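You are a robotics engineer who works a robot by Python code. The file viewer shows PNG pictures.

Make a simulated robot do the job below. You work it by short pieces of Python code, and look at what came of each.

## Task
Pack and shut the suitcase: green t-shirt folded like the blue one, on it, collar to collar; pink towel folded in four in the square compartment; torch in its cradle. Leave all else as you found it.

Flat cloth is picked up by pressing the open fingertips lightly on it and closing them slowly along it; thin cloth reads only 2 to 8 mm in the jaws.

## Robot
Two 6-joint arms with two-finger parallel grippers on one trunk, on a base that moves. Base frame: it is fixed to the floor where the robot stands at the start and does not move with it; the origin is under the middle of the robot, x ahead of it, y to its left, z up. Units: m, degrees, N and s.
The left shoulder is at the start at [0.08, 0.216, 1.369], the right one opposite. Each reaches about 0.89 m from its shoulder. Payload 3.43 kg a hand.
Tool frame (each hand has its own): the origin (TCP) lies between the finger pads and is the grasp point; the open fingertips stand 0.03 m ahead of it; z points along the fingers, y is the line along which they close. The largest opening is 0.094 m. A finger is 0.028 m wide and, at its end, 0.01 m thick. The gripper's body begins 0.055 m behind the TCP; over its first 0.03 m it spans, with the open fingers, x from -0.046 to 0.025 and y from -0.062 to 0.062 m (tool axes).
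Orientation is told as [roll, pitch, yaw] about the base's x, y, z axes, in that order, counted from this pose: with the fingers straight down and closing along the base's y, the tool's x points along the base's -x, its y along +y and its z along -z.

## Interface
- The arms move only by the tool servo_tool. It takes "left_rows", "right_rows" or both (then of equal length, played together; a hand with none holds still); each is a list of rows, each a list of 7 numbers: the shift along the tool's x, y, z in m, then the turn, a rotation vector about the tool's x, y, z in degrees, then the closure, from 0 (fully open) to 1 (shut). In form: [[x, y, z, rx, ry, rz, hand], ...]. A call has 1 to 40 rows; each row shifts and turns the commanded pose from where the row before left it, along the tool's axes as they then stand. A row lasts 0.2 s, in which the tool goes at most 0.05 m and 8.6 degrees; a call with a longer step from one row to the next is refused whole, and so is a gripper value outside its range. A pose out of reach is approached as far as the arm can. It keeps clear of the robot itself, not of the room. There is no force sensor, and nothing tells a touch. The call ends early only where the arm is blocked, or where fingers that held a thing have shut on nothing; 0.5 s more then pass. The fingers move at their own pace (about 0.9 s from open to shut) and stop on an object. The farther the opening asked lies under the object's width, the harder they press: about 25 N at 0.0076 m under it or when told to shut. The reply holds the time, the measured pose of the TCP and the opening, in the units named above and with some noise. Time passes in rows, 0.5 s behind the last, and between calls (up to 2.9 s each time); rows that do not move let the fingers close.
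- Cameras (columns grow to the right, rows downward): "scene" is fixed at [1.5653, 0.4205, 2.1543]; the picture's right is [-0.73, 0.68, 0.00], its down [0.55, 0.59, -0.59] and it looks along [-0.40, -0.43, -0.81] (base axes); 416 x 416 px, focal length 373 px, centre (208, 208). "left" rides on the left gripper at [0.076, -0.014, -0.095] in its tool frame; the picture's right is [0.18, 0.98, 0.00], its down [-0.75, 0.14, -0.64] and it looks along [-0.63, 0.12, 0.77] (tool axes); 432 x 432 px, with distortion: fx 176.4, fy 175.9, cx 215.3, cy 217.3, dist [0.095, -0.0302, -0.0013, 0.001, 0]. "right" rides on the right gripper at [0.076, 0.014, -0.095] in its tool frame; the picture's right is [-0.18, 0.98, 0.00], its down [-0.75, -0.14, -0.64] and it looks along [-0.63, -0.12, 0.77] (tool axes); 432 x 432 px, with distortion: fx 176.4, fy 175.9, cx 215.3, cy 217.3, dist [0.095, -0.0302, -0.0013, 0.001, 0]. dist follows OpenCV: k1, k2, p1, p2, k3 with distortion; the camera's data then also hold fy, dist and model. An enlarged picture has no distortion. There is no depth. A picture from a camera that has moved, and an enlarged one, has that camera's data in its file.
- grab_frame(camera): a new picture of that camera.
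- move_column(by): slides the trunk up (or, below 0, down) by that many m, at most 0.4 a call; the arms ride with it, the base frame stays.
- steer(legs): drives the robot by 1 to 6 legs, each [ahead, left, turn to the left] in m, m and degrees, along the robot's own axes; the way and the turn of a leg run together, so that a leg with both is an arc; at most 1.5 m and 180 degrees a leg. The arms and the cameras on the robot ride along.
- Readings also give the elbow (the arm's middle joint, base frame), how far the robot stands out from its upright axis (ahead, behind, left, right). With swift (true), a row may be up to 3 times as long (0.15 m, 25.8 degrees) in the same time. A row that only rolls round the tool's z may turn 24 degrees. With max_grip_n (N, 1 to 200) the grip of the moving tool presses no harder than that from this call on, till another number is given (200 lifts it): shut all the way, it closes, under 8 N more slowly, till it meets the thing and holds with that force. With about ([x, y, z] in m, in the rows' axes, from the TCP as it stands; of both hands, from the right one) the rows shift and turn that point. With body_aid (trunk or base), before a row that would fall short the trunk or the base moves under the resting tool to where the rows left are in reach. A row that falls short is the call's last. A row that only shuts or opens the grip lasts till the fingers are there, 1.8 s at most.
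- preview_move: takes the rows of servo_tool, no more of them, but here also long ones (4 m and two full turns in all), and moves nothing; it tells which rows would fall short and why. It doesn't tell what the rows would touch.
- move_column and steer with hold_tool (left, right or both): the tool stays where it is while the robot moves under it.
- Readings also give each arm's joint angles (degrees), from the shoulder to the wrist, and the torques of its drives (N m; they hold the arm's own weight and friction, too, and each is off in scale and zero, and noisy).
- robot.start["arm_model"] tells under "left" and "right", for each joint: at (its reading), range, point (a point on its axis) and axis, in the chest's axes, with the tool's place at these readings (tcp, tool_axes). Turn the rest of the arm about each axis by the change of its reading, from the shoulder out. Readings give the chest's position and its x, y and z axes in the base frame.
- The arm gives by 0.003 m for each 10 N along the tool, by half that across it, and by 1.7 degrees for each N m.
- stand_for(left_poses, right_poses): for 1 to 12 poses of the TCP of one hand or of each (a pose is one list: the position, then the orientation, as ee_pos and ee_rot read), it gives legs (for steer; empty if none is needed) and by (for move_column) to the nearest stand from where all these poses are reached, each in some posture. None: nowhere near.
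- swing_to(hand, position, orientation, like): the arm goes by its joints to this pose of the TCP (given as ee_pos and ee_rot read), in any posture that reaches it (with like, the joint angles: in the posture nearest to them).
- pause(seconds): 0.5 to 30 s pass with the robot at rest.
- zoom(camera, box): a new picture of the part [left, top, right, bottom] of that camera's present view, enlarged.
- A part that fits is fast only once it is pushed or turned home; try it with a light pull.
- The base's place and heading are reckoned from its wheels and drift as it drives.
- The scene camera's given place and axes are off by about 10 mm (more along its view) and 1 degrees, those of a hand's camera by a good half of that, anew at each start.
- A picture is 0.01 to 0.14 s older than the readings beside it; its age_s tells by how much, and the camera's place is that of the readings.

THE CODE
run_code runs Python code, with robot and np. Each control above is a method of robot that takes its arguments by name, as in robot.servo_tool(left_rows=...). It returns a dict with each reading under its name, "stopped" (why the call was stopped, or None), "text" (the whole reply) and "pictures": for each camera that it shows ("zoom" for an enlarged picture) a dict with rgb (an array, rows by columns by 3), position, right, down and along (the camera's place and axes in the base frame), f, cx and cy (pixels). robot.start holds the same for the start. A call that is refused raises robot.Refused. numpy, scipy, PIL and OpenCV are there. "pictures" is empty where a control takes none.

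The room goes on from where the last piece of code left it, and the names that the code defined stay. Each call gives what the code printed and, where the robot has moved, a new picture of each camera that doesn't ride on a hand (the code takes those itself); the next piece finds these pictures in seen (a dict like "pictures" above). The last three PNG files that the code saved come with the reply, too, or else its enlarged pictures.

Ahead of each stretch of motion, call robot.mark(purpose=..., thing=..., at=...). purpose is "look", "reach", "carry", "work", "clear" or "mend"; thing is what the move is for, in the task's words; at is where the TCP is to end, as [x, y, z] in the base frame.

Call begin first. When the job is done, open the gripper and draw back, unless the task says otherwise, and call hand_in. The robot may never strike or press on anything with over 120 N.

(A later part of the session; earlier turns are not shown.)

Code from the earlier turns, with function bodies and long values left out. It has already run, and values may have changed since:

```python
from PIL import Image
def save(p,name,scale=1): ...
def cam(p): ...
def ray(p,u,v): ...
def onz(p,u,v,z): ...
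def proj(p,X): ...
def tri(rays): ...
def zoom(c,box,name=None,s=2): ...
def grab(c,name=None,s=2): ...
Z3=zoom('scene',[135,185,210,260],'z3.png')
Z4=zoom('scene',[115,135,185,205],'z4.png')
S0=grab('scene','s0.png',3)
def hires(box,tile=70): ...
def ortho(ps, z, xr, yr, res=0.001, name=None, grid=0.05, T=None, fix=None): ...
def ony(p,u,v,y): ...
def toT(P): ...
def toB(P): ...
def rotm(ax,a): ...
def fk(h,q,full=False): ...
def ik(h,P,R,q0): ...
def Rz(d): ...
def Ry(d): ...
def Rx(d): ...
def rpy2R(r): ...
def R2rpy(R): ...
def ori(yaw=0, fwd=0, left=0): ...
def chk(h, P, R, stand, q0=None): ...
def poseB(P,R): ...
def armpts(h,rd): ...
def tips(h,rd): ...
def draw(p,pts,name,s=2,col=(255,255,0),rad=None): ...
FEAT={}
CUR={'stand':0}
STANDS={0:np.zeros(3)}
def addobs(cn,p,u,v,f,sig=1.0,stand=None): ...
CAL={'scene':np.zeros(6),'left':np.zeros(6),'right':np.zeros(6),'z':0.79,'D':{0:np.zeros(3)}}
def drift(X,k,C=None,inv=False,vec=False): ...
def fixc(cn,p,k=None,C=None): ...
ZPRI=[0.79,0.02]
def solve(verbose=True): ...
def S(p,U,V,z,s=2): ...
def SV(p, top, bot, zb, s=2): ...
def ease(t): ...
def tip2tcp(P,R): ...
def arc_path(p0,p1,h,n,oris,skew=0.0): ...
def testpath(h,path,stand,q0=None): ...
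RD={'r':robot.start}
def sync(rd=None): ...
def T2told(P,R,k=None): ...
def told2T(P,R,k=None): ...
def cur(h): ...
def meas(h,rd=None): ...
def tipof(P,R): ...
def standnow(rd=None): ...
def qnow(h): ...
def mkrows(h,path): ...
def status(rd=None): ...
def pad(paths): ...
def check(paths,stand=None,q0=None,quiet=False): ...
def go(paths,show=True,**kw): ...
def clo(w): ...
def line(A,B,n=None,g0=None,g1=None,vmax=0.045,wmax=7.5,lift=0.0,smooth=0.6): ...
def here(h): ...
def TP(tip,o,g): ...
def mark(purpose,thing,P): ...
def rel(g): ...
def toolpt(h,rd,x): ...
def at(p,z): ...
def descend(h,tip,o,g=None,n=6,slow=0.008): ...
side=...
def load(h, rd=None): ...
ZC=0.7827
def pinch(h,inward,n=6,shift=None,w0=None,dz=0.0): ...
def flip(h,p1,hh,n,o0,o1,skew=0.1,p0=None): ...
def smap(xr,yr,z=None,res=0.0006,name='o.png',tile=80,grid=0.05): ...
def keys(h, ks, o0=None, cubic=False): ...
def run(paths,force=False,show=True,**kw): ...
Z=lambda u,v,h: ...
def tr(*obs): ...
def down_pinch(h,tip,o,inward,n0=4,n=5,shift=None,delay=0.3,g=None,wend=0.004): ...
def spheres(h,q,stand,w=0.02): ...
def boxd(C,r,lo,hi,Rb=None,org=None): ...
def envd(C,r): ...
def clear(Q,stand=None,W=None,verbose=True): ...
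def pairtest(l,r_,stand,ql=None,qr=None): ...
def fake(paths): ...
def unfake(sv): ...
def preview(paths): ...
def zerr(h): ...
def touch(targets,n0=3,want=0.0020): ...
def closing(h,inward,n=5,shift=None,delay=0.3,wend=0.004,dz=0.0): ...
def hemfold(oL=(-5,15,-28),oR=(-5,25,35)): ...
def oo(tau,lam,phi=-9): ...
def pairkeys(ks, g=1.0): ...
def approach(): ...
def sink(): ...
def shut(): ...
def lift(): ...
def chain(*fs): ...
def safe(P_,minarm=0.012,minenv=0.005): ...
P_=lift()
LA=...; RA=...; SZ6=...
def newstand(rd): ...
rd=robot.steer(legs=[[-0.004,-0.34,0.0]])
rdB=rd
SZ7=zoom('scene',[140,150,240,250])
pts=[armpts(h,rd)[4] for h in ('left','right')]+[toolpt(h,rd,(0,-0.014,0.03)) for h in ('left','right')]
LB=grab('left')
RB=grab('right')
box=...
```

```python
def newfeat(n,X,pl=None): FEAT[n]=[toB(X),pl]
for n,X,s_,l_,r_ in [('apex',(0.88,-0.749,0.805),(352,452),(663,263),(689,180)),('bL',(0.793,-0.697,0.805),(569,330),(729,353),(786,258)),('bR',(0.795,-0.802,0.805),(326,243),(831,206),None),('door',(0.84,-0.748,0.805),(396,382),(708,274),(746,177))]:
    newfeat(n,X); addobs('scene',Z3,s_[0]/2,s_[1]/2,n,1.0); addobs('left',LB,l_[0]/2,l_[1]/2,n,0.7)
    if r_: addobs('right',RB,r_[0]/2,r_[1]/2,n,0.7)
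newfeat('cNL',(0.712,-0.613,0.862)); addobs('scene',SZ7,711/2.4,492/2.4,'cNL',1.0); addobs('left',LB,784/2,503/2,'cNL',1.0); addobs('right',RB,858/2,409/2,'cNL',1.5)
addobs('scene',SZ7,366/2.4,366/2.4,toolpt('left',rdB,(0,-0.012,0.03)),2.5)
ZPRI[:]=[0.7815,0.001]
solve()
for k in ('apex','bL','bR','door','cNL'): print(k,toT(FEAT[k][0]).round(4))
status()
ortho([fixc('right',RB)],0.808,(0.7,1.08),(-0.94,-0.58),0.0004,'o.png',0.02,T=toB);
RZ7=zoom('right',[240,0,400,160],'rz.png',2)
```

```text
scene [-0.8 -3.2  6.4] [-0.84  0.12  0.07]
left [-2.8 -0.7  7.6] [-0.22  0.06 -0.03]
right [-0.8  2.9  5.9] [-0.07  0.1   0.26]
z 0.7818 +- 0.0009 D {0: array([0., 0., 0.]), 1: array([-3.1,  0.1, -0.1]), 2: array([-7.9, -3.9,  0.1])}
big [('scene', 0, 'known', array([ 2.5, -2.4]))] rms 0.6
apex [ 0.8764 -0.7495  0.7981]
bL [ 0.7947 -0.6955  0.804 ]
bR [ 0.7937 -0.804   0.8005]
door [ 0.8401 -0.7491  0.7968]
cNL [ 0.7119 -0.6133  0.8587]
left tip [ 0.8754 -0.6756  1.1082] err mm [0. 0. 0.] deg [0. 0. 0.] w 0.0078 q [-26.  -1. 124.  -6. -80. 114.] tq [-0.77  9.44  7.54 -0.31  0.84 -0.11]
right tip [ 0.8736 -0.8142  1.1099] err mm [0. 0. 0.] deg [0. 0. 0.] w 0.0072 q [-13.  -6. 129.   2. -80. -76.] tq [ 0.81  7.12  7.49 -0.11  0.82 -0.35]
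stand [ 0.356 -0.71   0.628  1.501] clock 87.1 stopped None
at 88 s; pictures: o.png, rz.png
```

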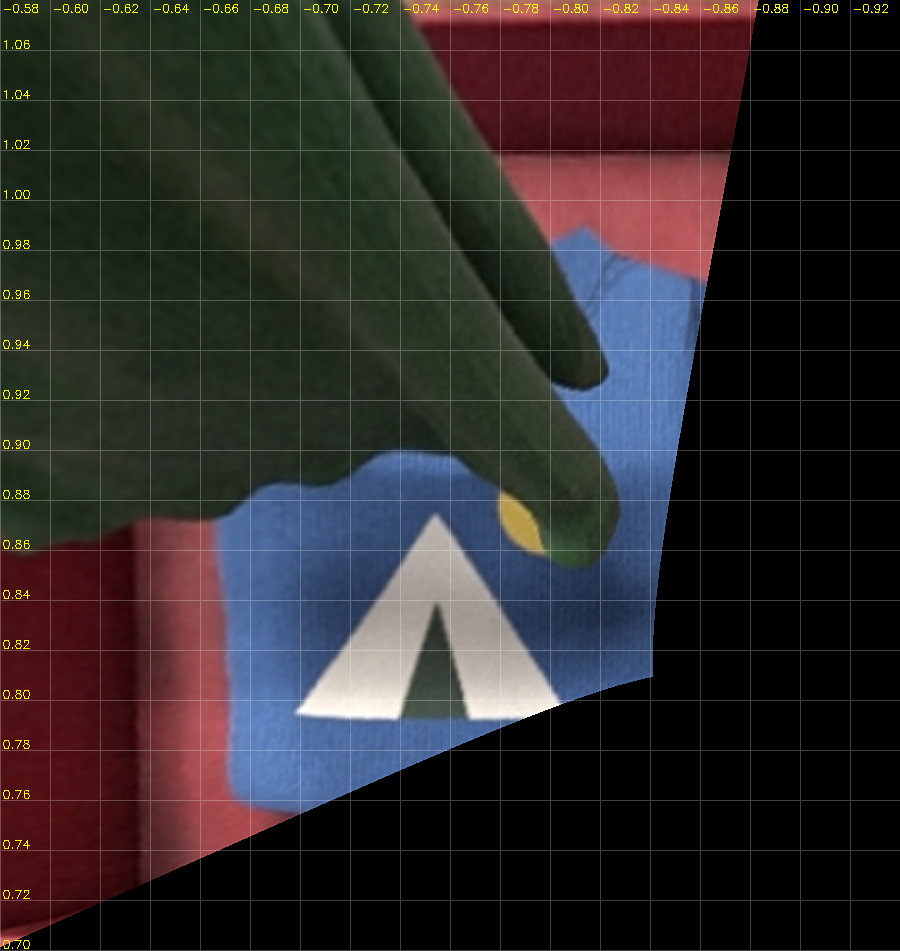

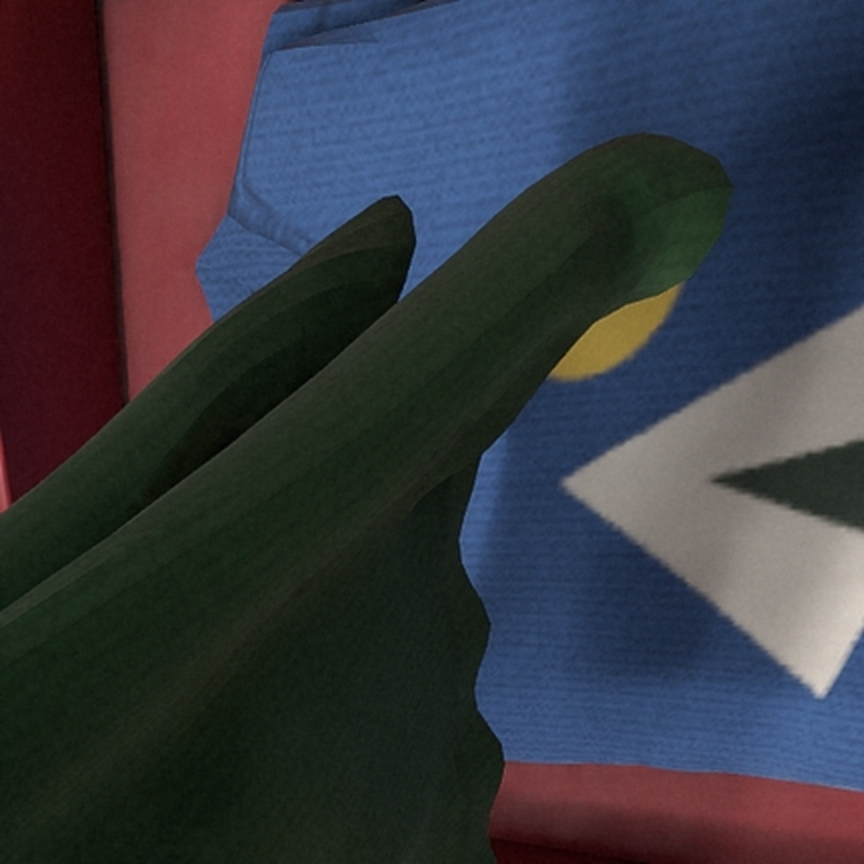

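```python
vc=-0.751
K=pairkeys([(5,(0.985,vc,1.06),91,-42,-42,12,12,0.139),(8,(1.004,vc,1.012),91,-42,-42,12,12,0.139),(10,(0.992,vc,0.998),91,-42,-42,12,12,0.139),(13,(0.942,vc,0.988),91,-42,-42,12,12,0.139),
  (16,(0.90,vc,0.948),91,-42,-42,12,12,0.139),(19,(0.852,vc,0.898),91,-40,-40,12,12,0.139),(23,(0.808,vc,0.861),91,-37,-37,12,12,0.139)])
P_={h:keys(h,K[h]) for h in K}
mark('carry','green t-shirt',(0.77,vc,0.875))
if safe(P_):
    run(P_,show=False); status()
    SZ8=zoom('scene',[130,180,220,270],'sz.png',2.4)
    LC=grab('left');RC=grab('right');side([LC,RC],'i.png')
    ortho([fixc('right',RC)],0.815,(0.7,1.08),(-0.94,-0.58),0.0004,'o.png',0.02,T=toB);
```

```text
left 23 ikerr 0.0001 at 0 qmin [-33. -11.  87. -14. -79. 111.] qmax [-20.  13. 122.  -4. -42. 130.] dq 6.7 step 0.032 1.0
right 23 ikerr 0.0002 at 21 qmin [-13. -16.  92.   2. -79. -85.] qmax [ -7.  10. 127.   7. -40. -77.] dq 6.8 step 0.033 1.0
clear {'arms': (0.041, 0), 'l_case': (0.031, 22), 'l_lid': (0.059, 7), 'r_case': (0.031, 22), 'r_lid': (0.057, 7)}
every row is in reach
left tip [ 0.8072 -0.6805  0.8611] err mm [0.4 0.9 0.1] deg [ 0.3 -0.1 -0.1] w 0.0078 q [-33. -11.  90. -14. -43. 130.] tq [-1.1   6.32  6.78 -0.42  0.56 -0.1 ]
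right tip [ 0.8094 -0.8191  0.8607] err mm [ 0.2  1.6 -0.2] deg [-0.3 -0.  -0. ] w 0.0072 q [-13. -16.  95.   5. -40. -80.] tq [ 1.01  4.22  7.51 -0.1   0.56 -0.34]
stand [ 0.356 -0.708  0.635  1.501] clock 92.8 stopped None
at 93 s; pictures: scene, sz.png, i.png, o.png
```

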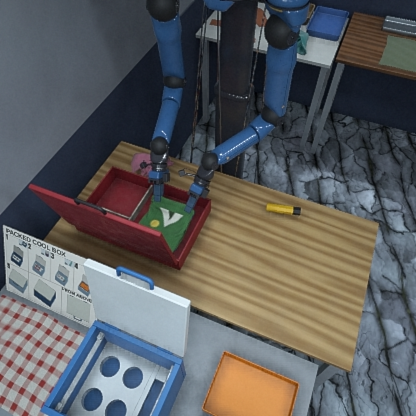

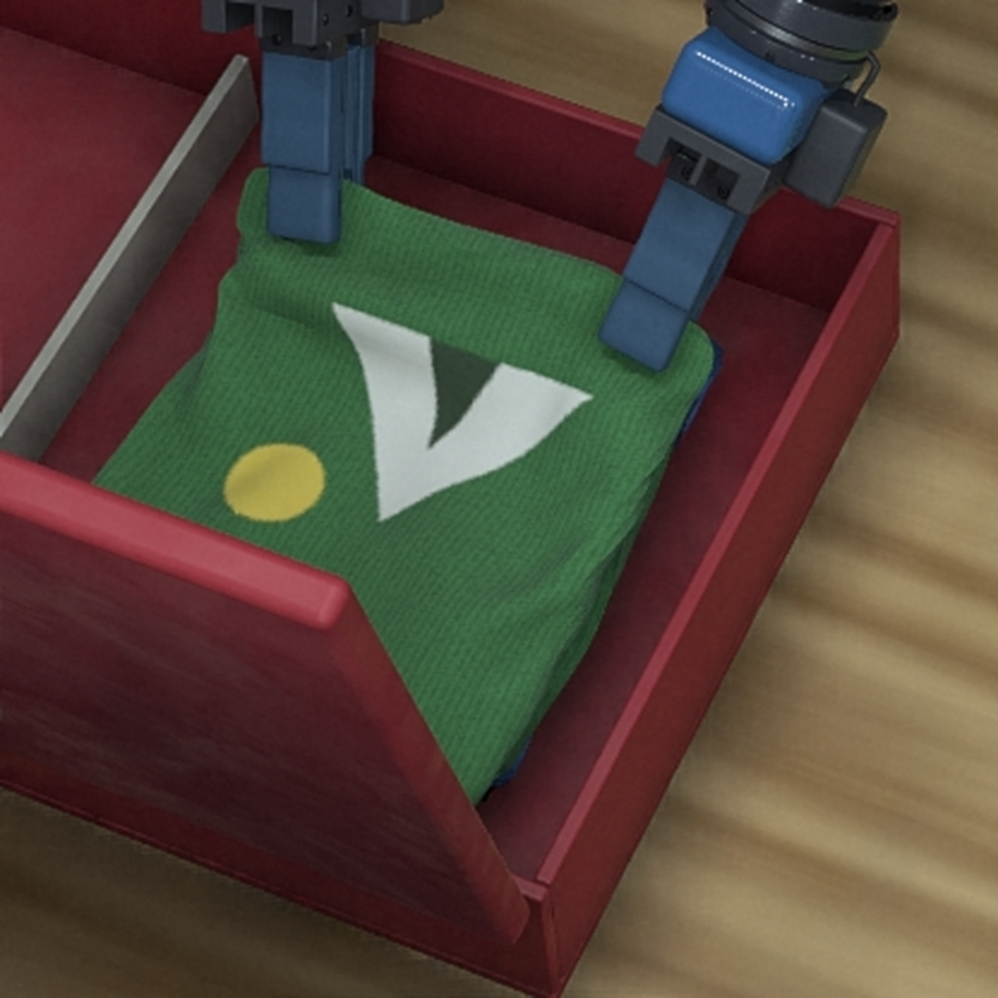

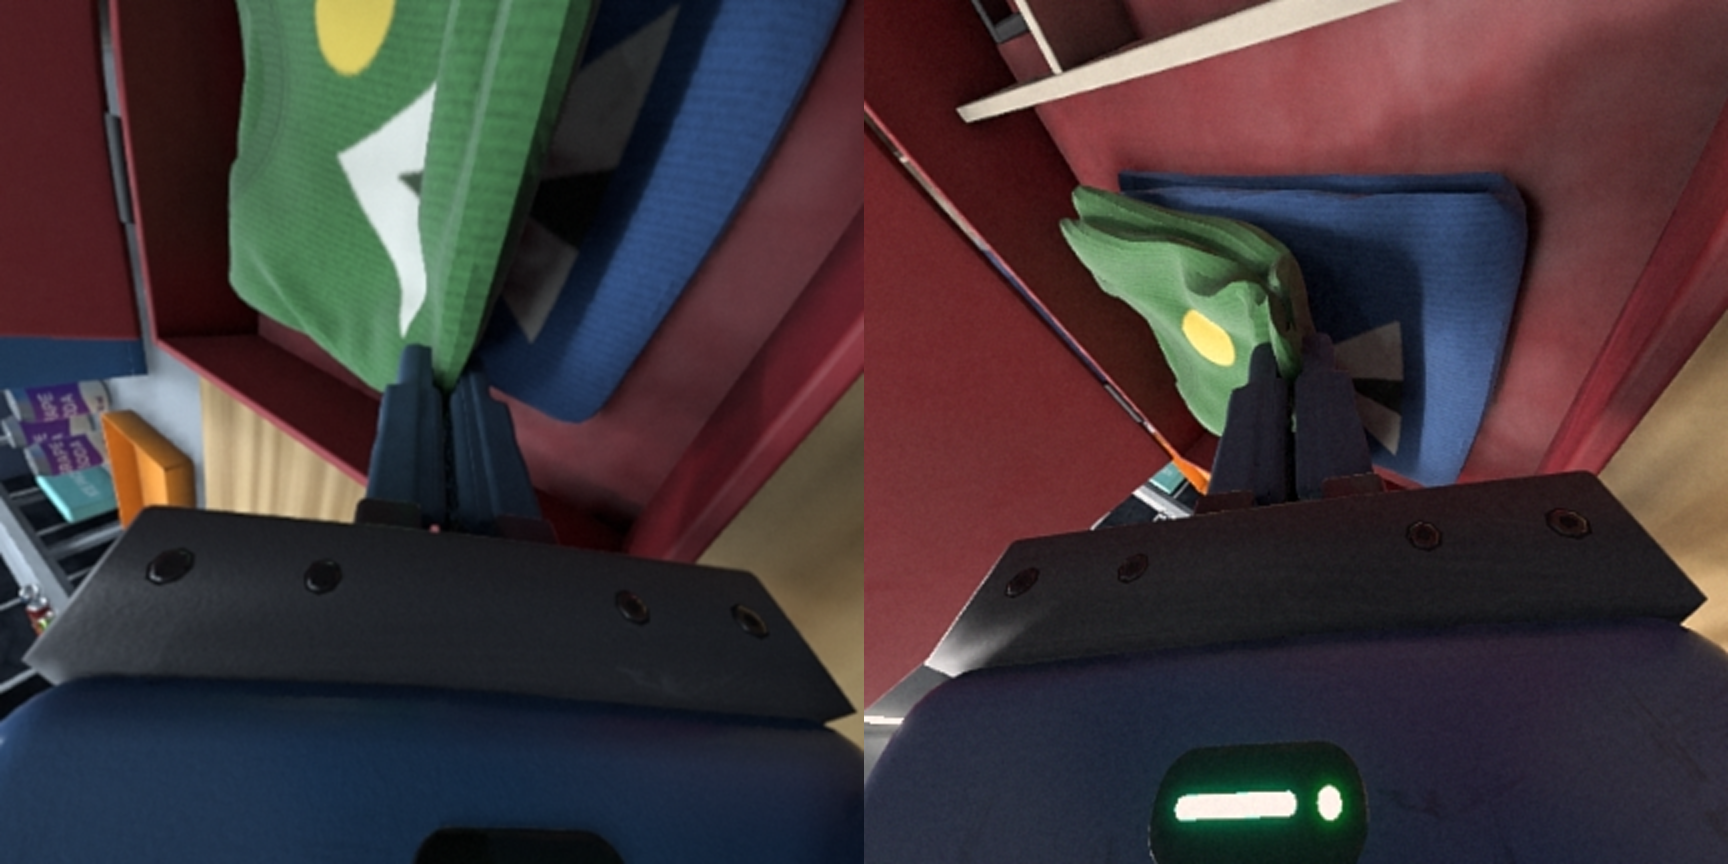

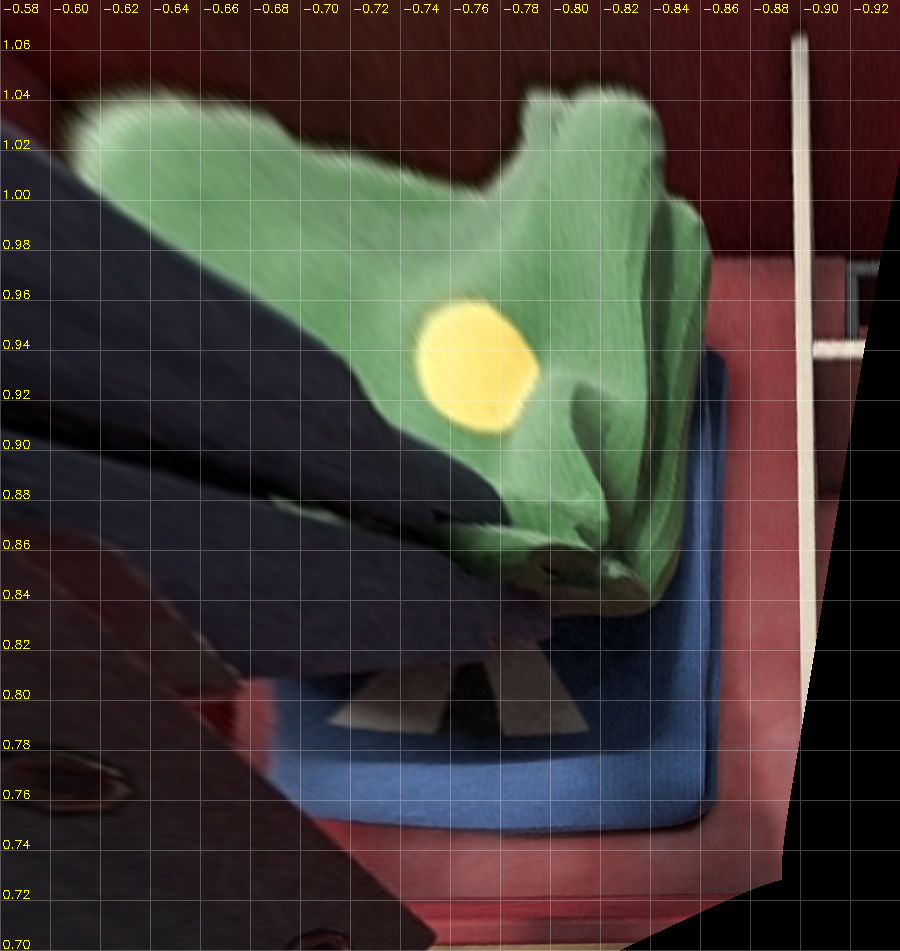

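```python
k=CUR['stand']
print('apex',tr(('scene',SZ8,k,381,520,2.4),('left',LC,k,338,154,2)),'blue',toT(FEAT['apex'][0]).round(3))
print('door',tr(('scene',SZ8,k,430,449,2.4),('left',LC,k,399,176,2)))
print('sun',tr(('scene',SZ8,k,275,482,2.4),('right',RC,k,345,338,2)))
print('baseL',tr(('scene',SZ8,k,593,397,2.4),('left',LC,k,403,336,2)))
LZ8=zoom('left',[60,0,260,200],'lz.png',2);RZ8=zoom('right',[70,60,250,240],'rz.png',2)
```

```text
apex (array([ 0.904, -0.744,  0.049]), array([0.0004, 0.0004])) blue [ 0.876 -0.75   0.798]
door (array([ 0.867, -0.742,  0.049]), array([0.0005, 0.0005]))
sun (array([ 0.905, -0.79 ,  0.048]), array([0.0014, 0.0014]))
baseL (array([ 0.833, -0.688,  0.07 ]), array([0.0003, 0.0003]))
at 93 s; pictures: lz.png, rz.png
```

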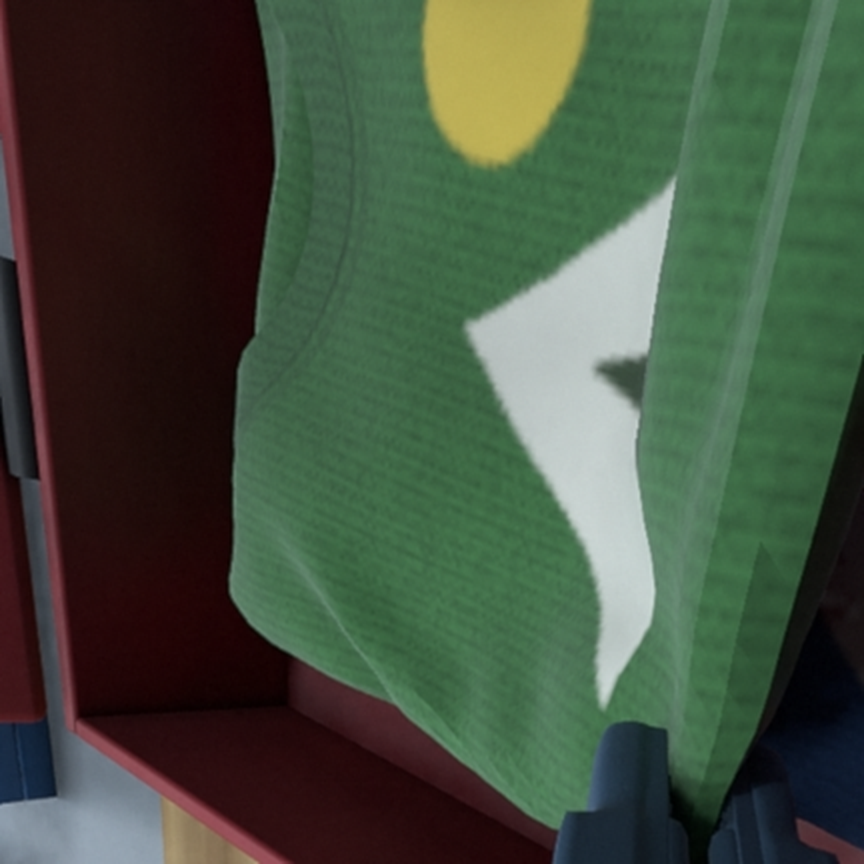

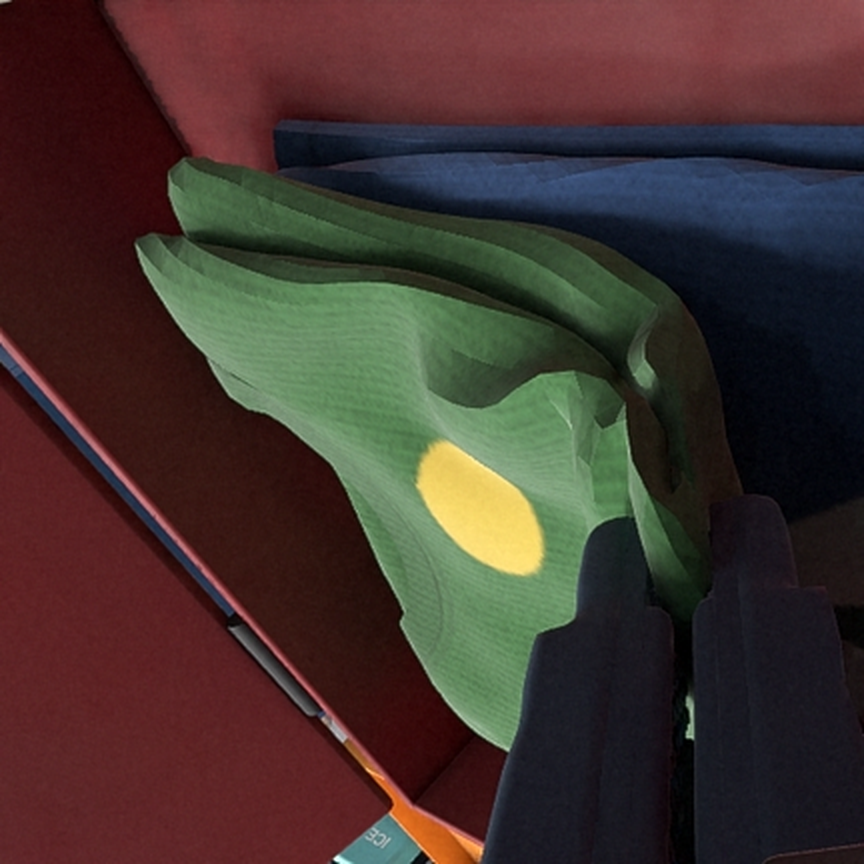

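```python
vc=-0.756; g25=clo(0.025)
K=pairkeys([(5,(0.773,vc,0.851),91,-35,-35,12,12,0.139),(6,(0.773,vc,0.851),91,-35,-35,12,12,0.139,1),(8,(0.772,vc,0.853),91,-35,-35,12,12,0.141,g25),(9,(0.769,vc,0.858),91,-35,-35,12,12,0.143,g25),
   (13,(0.742,vc,0.905),91,-33,-33,12,12,0.16,g25),(18,(0.73,vc,0.97),91,-28,-28,8,8,0.24,g25)])
P_={h:keys(h,K[h]) for h in K}
if safe(P_,minenv=0.002):
    go({h:p[:6] for h,p in P_.items()},show=False)
    SZ8=zoom('scene',[130,180,220,270]);LC=grab('left')
    mark('clear','green t-shirt',(0.73,vc,1.0))
    run({h:p[6:] for h,p in P_.items()},show=False); status()
    SZ9=zoom('scene',[130,180,220,270],'sz.png',2.4)
    LD=grab('left');RDp=grab('right');side([LD,RDp],'i.png')
    ortho([fixc('scene',SZ9)],0.825,(0.68,1.06),(-0.94,-0.58),0.0004,'o.png',0.02,T=toB);
```

```text
left 18 ikerr 0.0002 at 3 qmin [-39. -22.  90. -16. -73. 123.] qmax [-33. -11. 123.  -9. -43. 136.] dq 4.8 step 0.02 1.8
right 18 ikerr 0.0002 at 10 qmin [-13. -28.  95.   6. -71. -87.] qmax [ -4. -17. 126.   7. -40. -81.] dq 5.2 step 0.02 1.8
clear {'arms': (0.043, 0), 'l_case': (-0.002, 8), 'r_case': (0.0, 8)}
every row is in reach
NOT SAFE
at 93 s; pictures: scene
```

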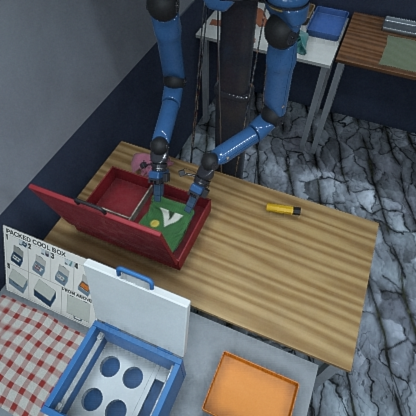

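```python
K=pairkeys([(5,(0.773,vc,0.85),91,-29,-29,12,12,0.139),(6,(0.773,vc,0.85),91,-28,-28,12,12,0.139,1),(8,(0.772,vc,0.854),91,-27,-27,12,12,0.141,g25),(9,(0.769,vc,0.861),91,-27,-27,12,12,0.143,g25),
   (13,(0.745,vc,0.91),91,-27,-27,12,12,0.16,g25),(18,(0.73,vc,0.97),91,-25,-25,8,8,0.24,g25)])
P_={h:keys(h,K[h]) for h in K}
if safe(P_,minenv=0.002):
    go({h:p[:6] for h,p in P_.items()},show=False)
    SZ8=zoom('scene',[130,180,220,270]);LC=grab('left')
    mark('clear','green t-shirt',(0.73,vc,1.0))
    run({h:p[6:] for h,p in P_.items()},show=False); status()
    SZ9=zoom('scene',[130,180,220,270],'sz.png',2.4)
    LD=grab('left');RDp=grab('right');side([LD,RDp],'i.png')
    ortho([fixc('scene',SZ9)],0.825,(0.68,1.06),(-0.94,-0.58),0.0004,'o.png',0.02,T=toB);
```

```text
left 18 ikerr 0.0002 at 12 qmin [-35. -20.  90. -14. -77. 121.] qmax [-31. -11. 123.  -6. -43. 131.] dq 3.9 step 0.019 2.1
right 18 ikerr 0.0002 at 11 qmin [-13. -26.  95.   6. -75. -87.] qmax [ -3. -17. 126.   8. -41. -81.] dq 3.8 step 0.019 2.1
clear {'arms': (0.043, 0), 'l_case': (0.003, 7), 'r_case': (0.005, 7)}
every row is in reach
left tip [ 0.728  -0.6343  0.9696] err mm [-0.1  1.8 -0.5] deg [-0.2 -0.3 -0.2] w 0.0246 q [-31. -21. 123.  -6. -76. 121.] tq [-1.59  3.92  7.3  -0.18  0.56 -0.17]
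right tip [ 0.7324 -0.8746  0.9699] err mm [ 0.4  1.3 -0.1] deg [0.  0.2 0.2] w 0.0252 q [ -4. -25. 126.   7. -76. -87.] tq [ 0.7   0.81  7.52  0.    0.51 -0.3 ]
stand [ 0.356 -0.708  0.635  1.501] clock 97.3 stopped None
at 97 s; pictures: scene, sz.png, i.png, o.png
```

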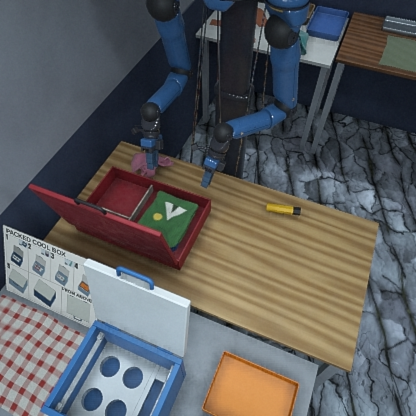

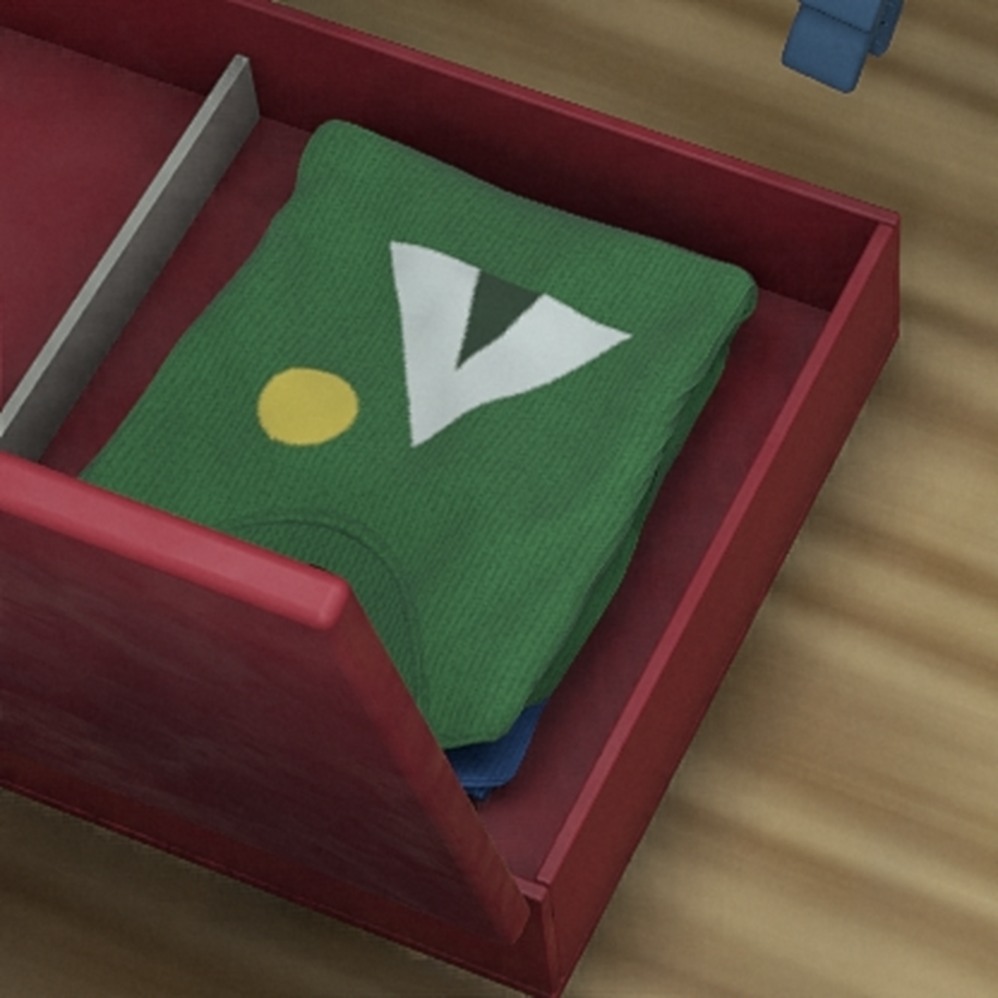

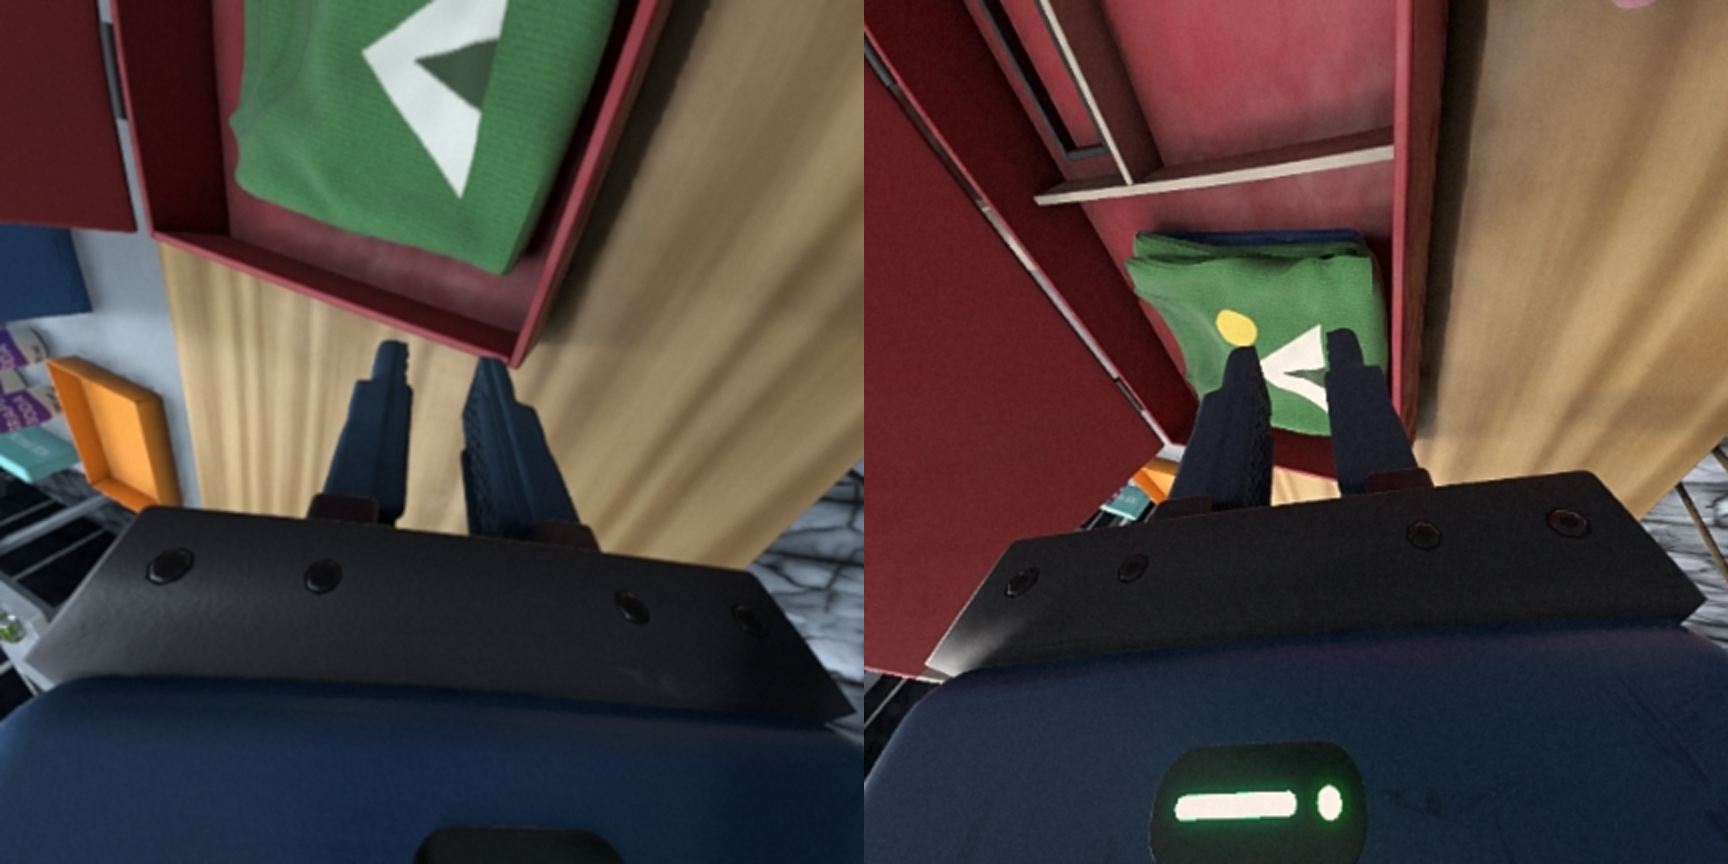

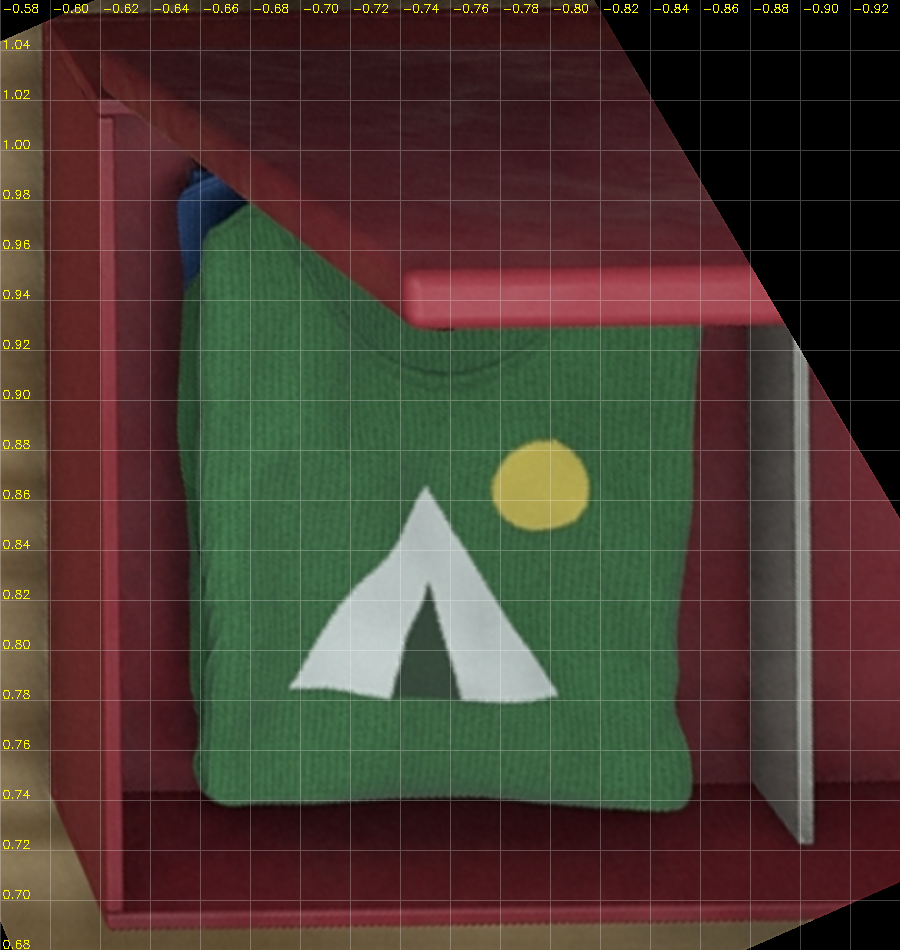

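```python
k=CUR['stand']
print('apex',tr(('scene',SZ9,k,413,447,2.4),('left',LD,k,362,52,2),('right',RDp,k,395,371,2)),'blue',toT(FEAT['apex'][0]).round(3))
print('baseL',tr(('scene',SZ9,k,631,335,2.4),('left',LD,k,461,199,2)))
print('baseR',tr(('scene',SZ9,k,390,240,2.4),('right',RDp,k,457,324,2)))
print('shL',tr(('scene',SZ9,k,500,738,2.4),('left',LD,k,237,184,2)))
RZ9=zoom('right',[30,0,190,160],'rz.png',2.2)
ortho([fixc('right',RDp)],0.80,(0.68,1.08),(-1.12,-0.8),0.0004,'o.png',0.02,T=toB);
TW=smap((0.47,0.73),(-1.16,-0.82),z=ZC+0.012,res=0.0003,tile=70,grid=0.02,name='t.png')
```

```text
apex (array([ 0.865, -0.747,  0.047]), array([0.0031, 0.0021, 0.0047])) blue [ 0.876 -0.75   0.798]
baseL (array([ 0.787, -0.695,  0.046]), array([0.0005, 0.0005]))
baseR (array([ 0.784, -0.802,  0.046]), array([0.0004, 0.0004]))
shL (array([ 0.969, -0.662,  0.048]), array([0.001, 0.001]))
at 97 s; pictures: rz.png, o.png, t.png
```

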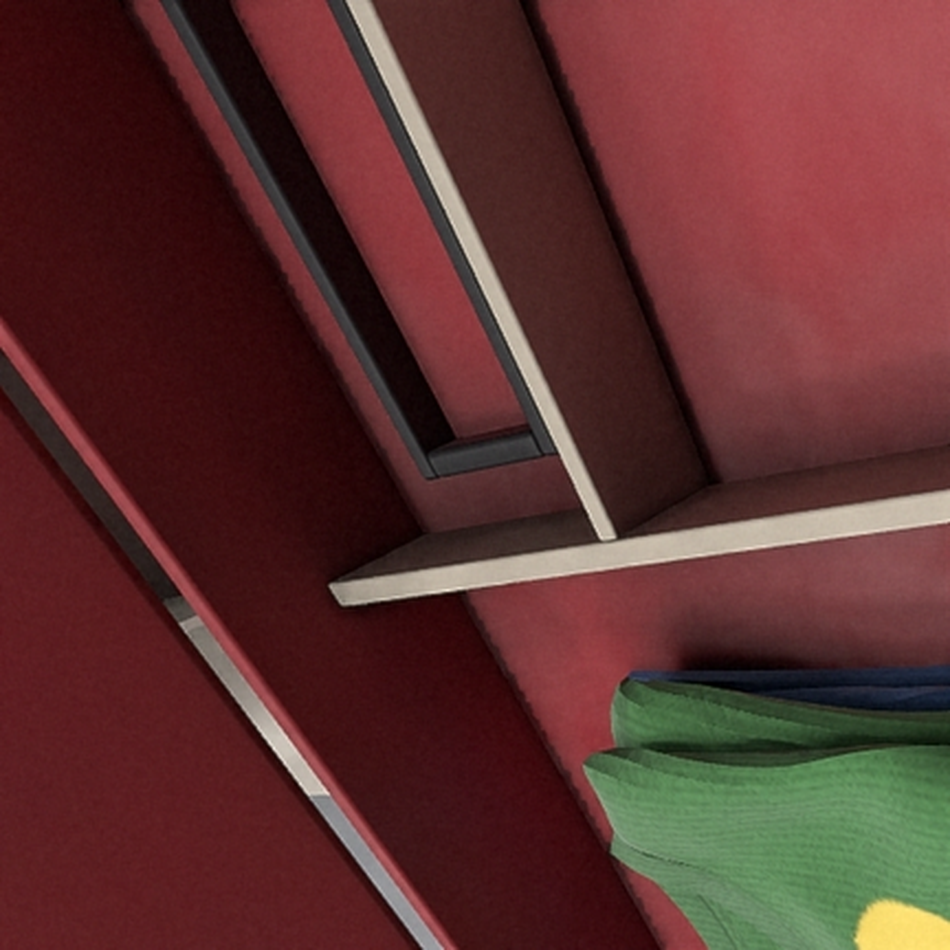

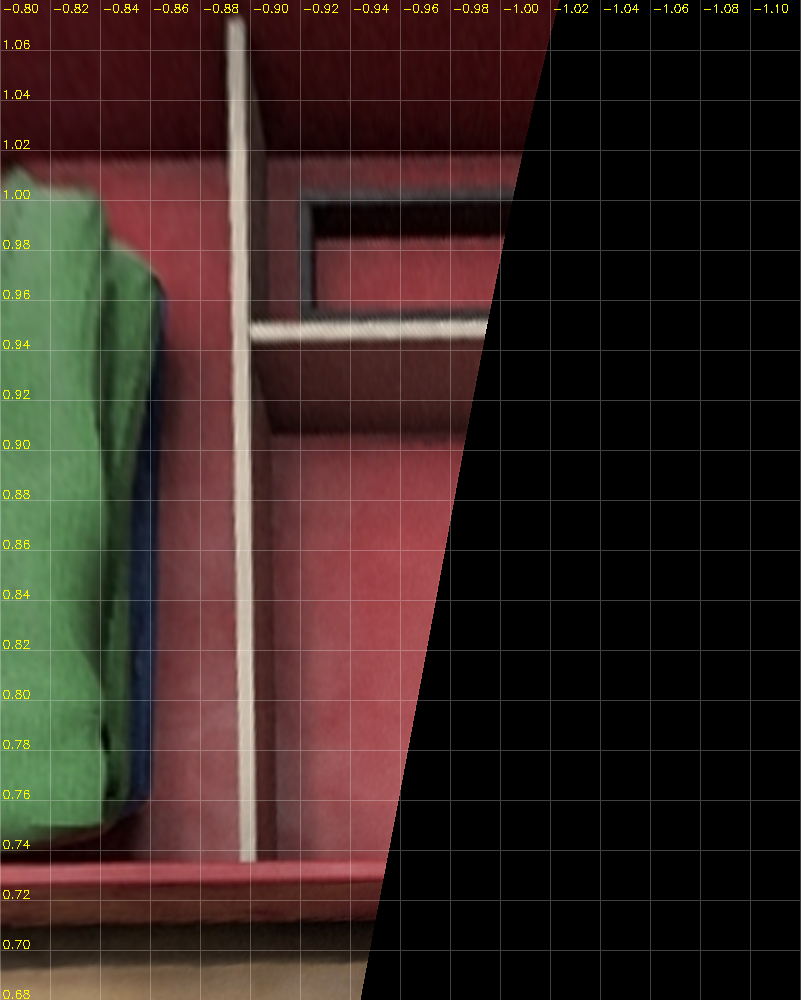

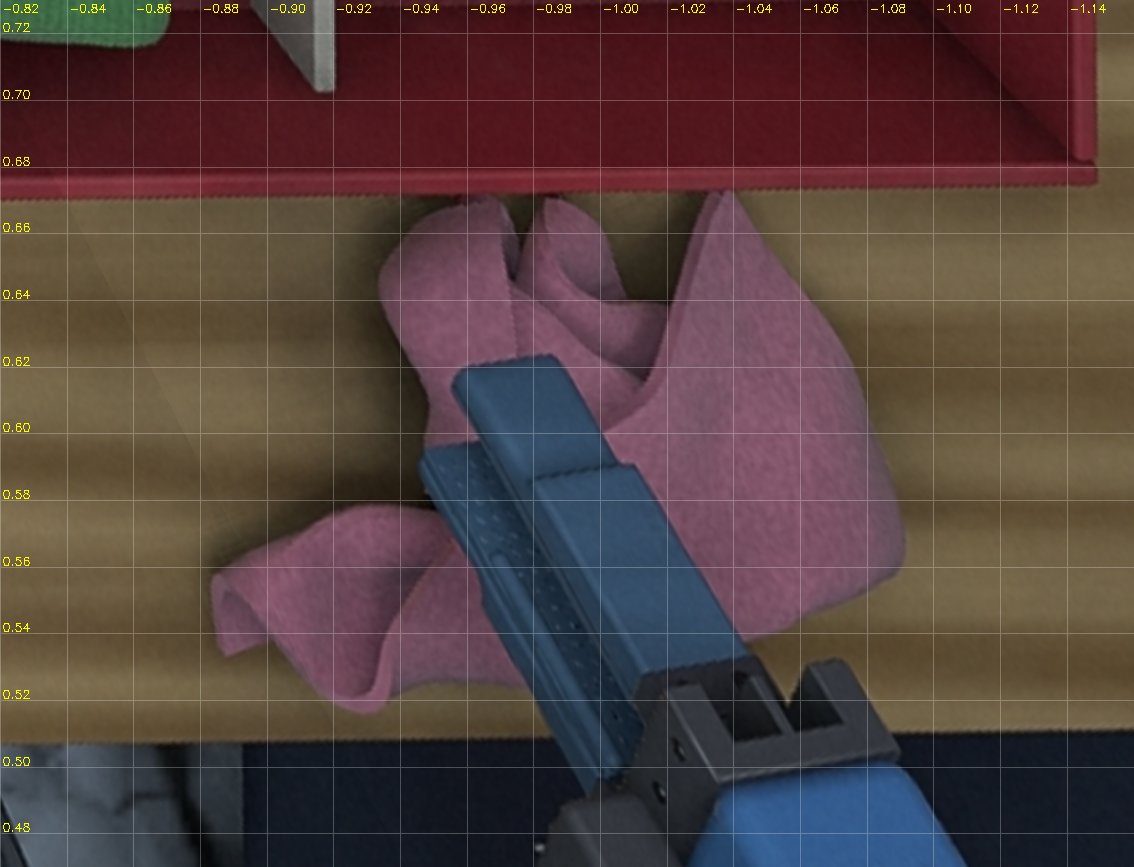

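```python
for nm,p,z in [('wall',(535,465),0),('wall',(600,365),0),('wall',(660,268),0),('white leg',(618,362),0),('white leg2',(940,458),0),('white front',(800,155),0.75)]:
    print(nm,S(S0,*p,z,3).round(2))
for nm,p in {'C1':(215,450),'C2':(700,322),'C2b':(685,366),'C3':(514,358),'hump':(622,265)}.items(): print(nm,[S(Z4,*p,ZC+hh).round(3)[:2] for hh in (0,0.02,0.04)])
for sd in [(0.22,-0.79,0.6,1.50),(0.2,-0.8,0.6,1.50),(0.22,-0.82,0.6,1.50)]:
    print(sd,pairtest(((0.55,-0.89,0.785),(0,0,0)),((0.655,-1.035,0.79),(90,10,0)),sd))
    print(sd,pairtest(((0.60,-0.76,1.15),(90,45,-10)),((0.60,-1.03,1.15),(90,45,10)),sd))
```

```text
wall [-0.17 -1.27  0.  ]
wall [-0.59 -1.27  0.  ]
wall [-1.06 -1.28  0.  ]
white leg [-0.62 -1.23  0.  ]
white leg2 [-0.62 -0.3   0.  ]
white front [-0.61 -0.79  0.75]
C1 [array([ 0.665, -1.042]), array([ 0.679, -1.031]), array([ 0.692, -1.019])]
C2 [array([ 0.524, -0.894]), array([ 0.539, -0.884]), array([ 0.555, -0.875])]
C2b [array([ 0.548, -0.889]), array([ 0.563, -0.879]), array([ 0.579, -0.87 ])]
C3 [array([ 0.572, -0.955]), array([ 0.587, -0.945]), array([ 0.602, -0.934])]
hump [array([ 0.508, -0.938]), array([ 0.524, -0.928]), array([ 0.54 , -0.918])]
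(0.22, -0.79, 0.6, 1.5) (0.0, 0.0, 0.04, 0.027, array([-52.,  13.,  59.,   0., -72.,  51.]), array([  6.,  -3.,  79.,   1., -66., -96.]))
(0.22, -0.79, 0.6, 1.5) (0.0, 0.044, 0.167, 0.117, array([-48., -16., 145., -24., -89., 129.]), array([  26.,  -28.,  147.,   26.,  -86., -108.]))
(0.2, -0.8, 0.6, 1.5) (0.0, 0.0, 0.043, 0.027, array([-49.,  14.,  58.,   0., -71.,  48.]), array([  4.,  -0.,  76.,   1., -65., -94.]))
(0.2, -0.8, 0.6, 1.5) (0.0, 0.03, 0.164, 0.117, array([-42., -15., 144., -21., -87., 125.]), array([  19.,  -25.,  147.,   22.,  -85., -102.]))
(0.22, -0.82, 0.6, 1.5) (0.0, 0.0, 0.047, 0.027, array([-49.,   8.,  65.,   0., -73.,  49.]), array([  1.,  -4.,  79.,  -0., -66., -90.]))
(0.22, -0.82, 0.6, 1.5) (0.009, 0.056, 0.165, 0.118, array([-42., -20., 147., -20., -86., 125.]), array([ 14., -30., 147.,  19., -81., -99.]))
at 97 s; pictures: none, as the robot has not moved
```

```python
mark('reach','pink towel',(0.655,-1.035,0.82))
rd=robot.steer(legs=[[-0.147,-0.088,0.0]]); newstand(rd); status(); rdC=rd
LE=grab('left');RE=grab('right');side([LE,RE],'i.png')
RZ10=zoom('right',[80,0,340,260],'rz.png',2.4)
SZ10=zoom('scene',[115,135,185,205],'sz.png',2.4)
```

```text
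left tip [ 0.5812 -0.7259  0.9701] err mm [0. 0. 0.] deg [0. 0. 0.] w 0.0246 q [-31. -21. 123.  -6. -76. 121.] tq [-1.33  3.58  7.19 -0.29  0.6  -0.18]
right tip [ 0.5854 -0.9661  0.9702] err mm [0. 0. 0.] deg [0. 0. 0.] w 0.0252 q [ -4. -25. 126.   7. -76. -87.] tq [ 0.83  0.9   7.65  0.08  0.54 -0.28]
stand [ 0.208 -0.8    0.658  1.501] clock 99.5 stopped None
at 100 s; pictures: scene, i.png, rz.png, sz.png
```

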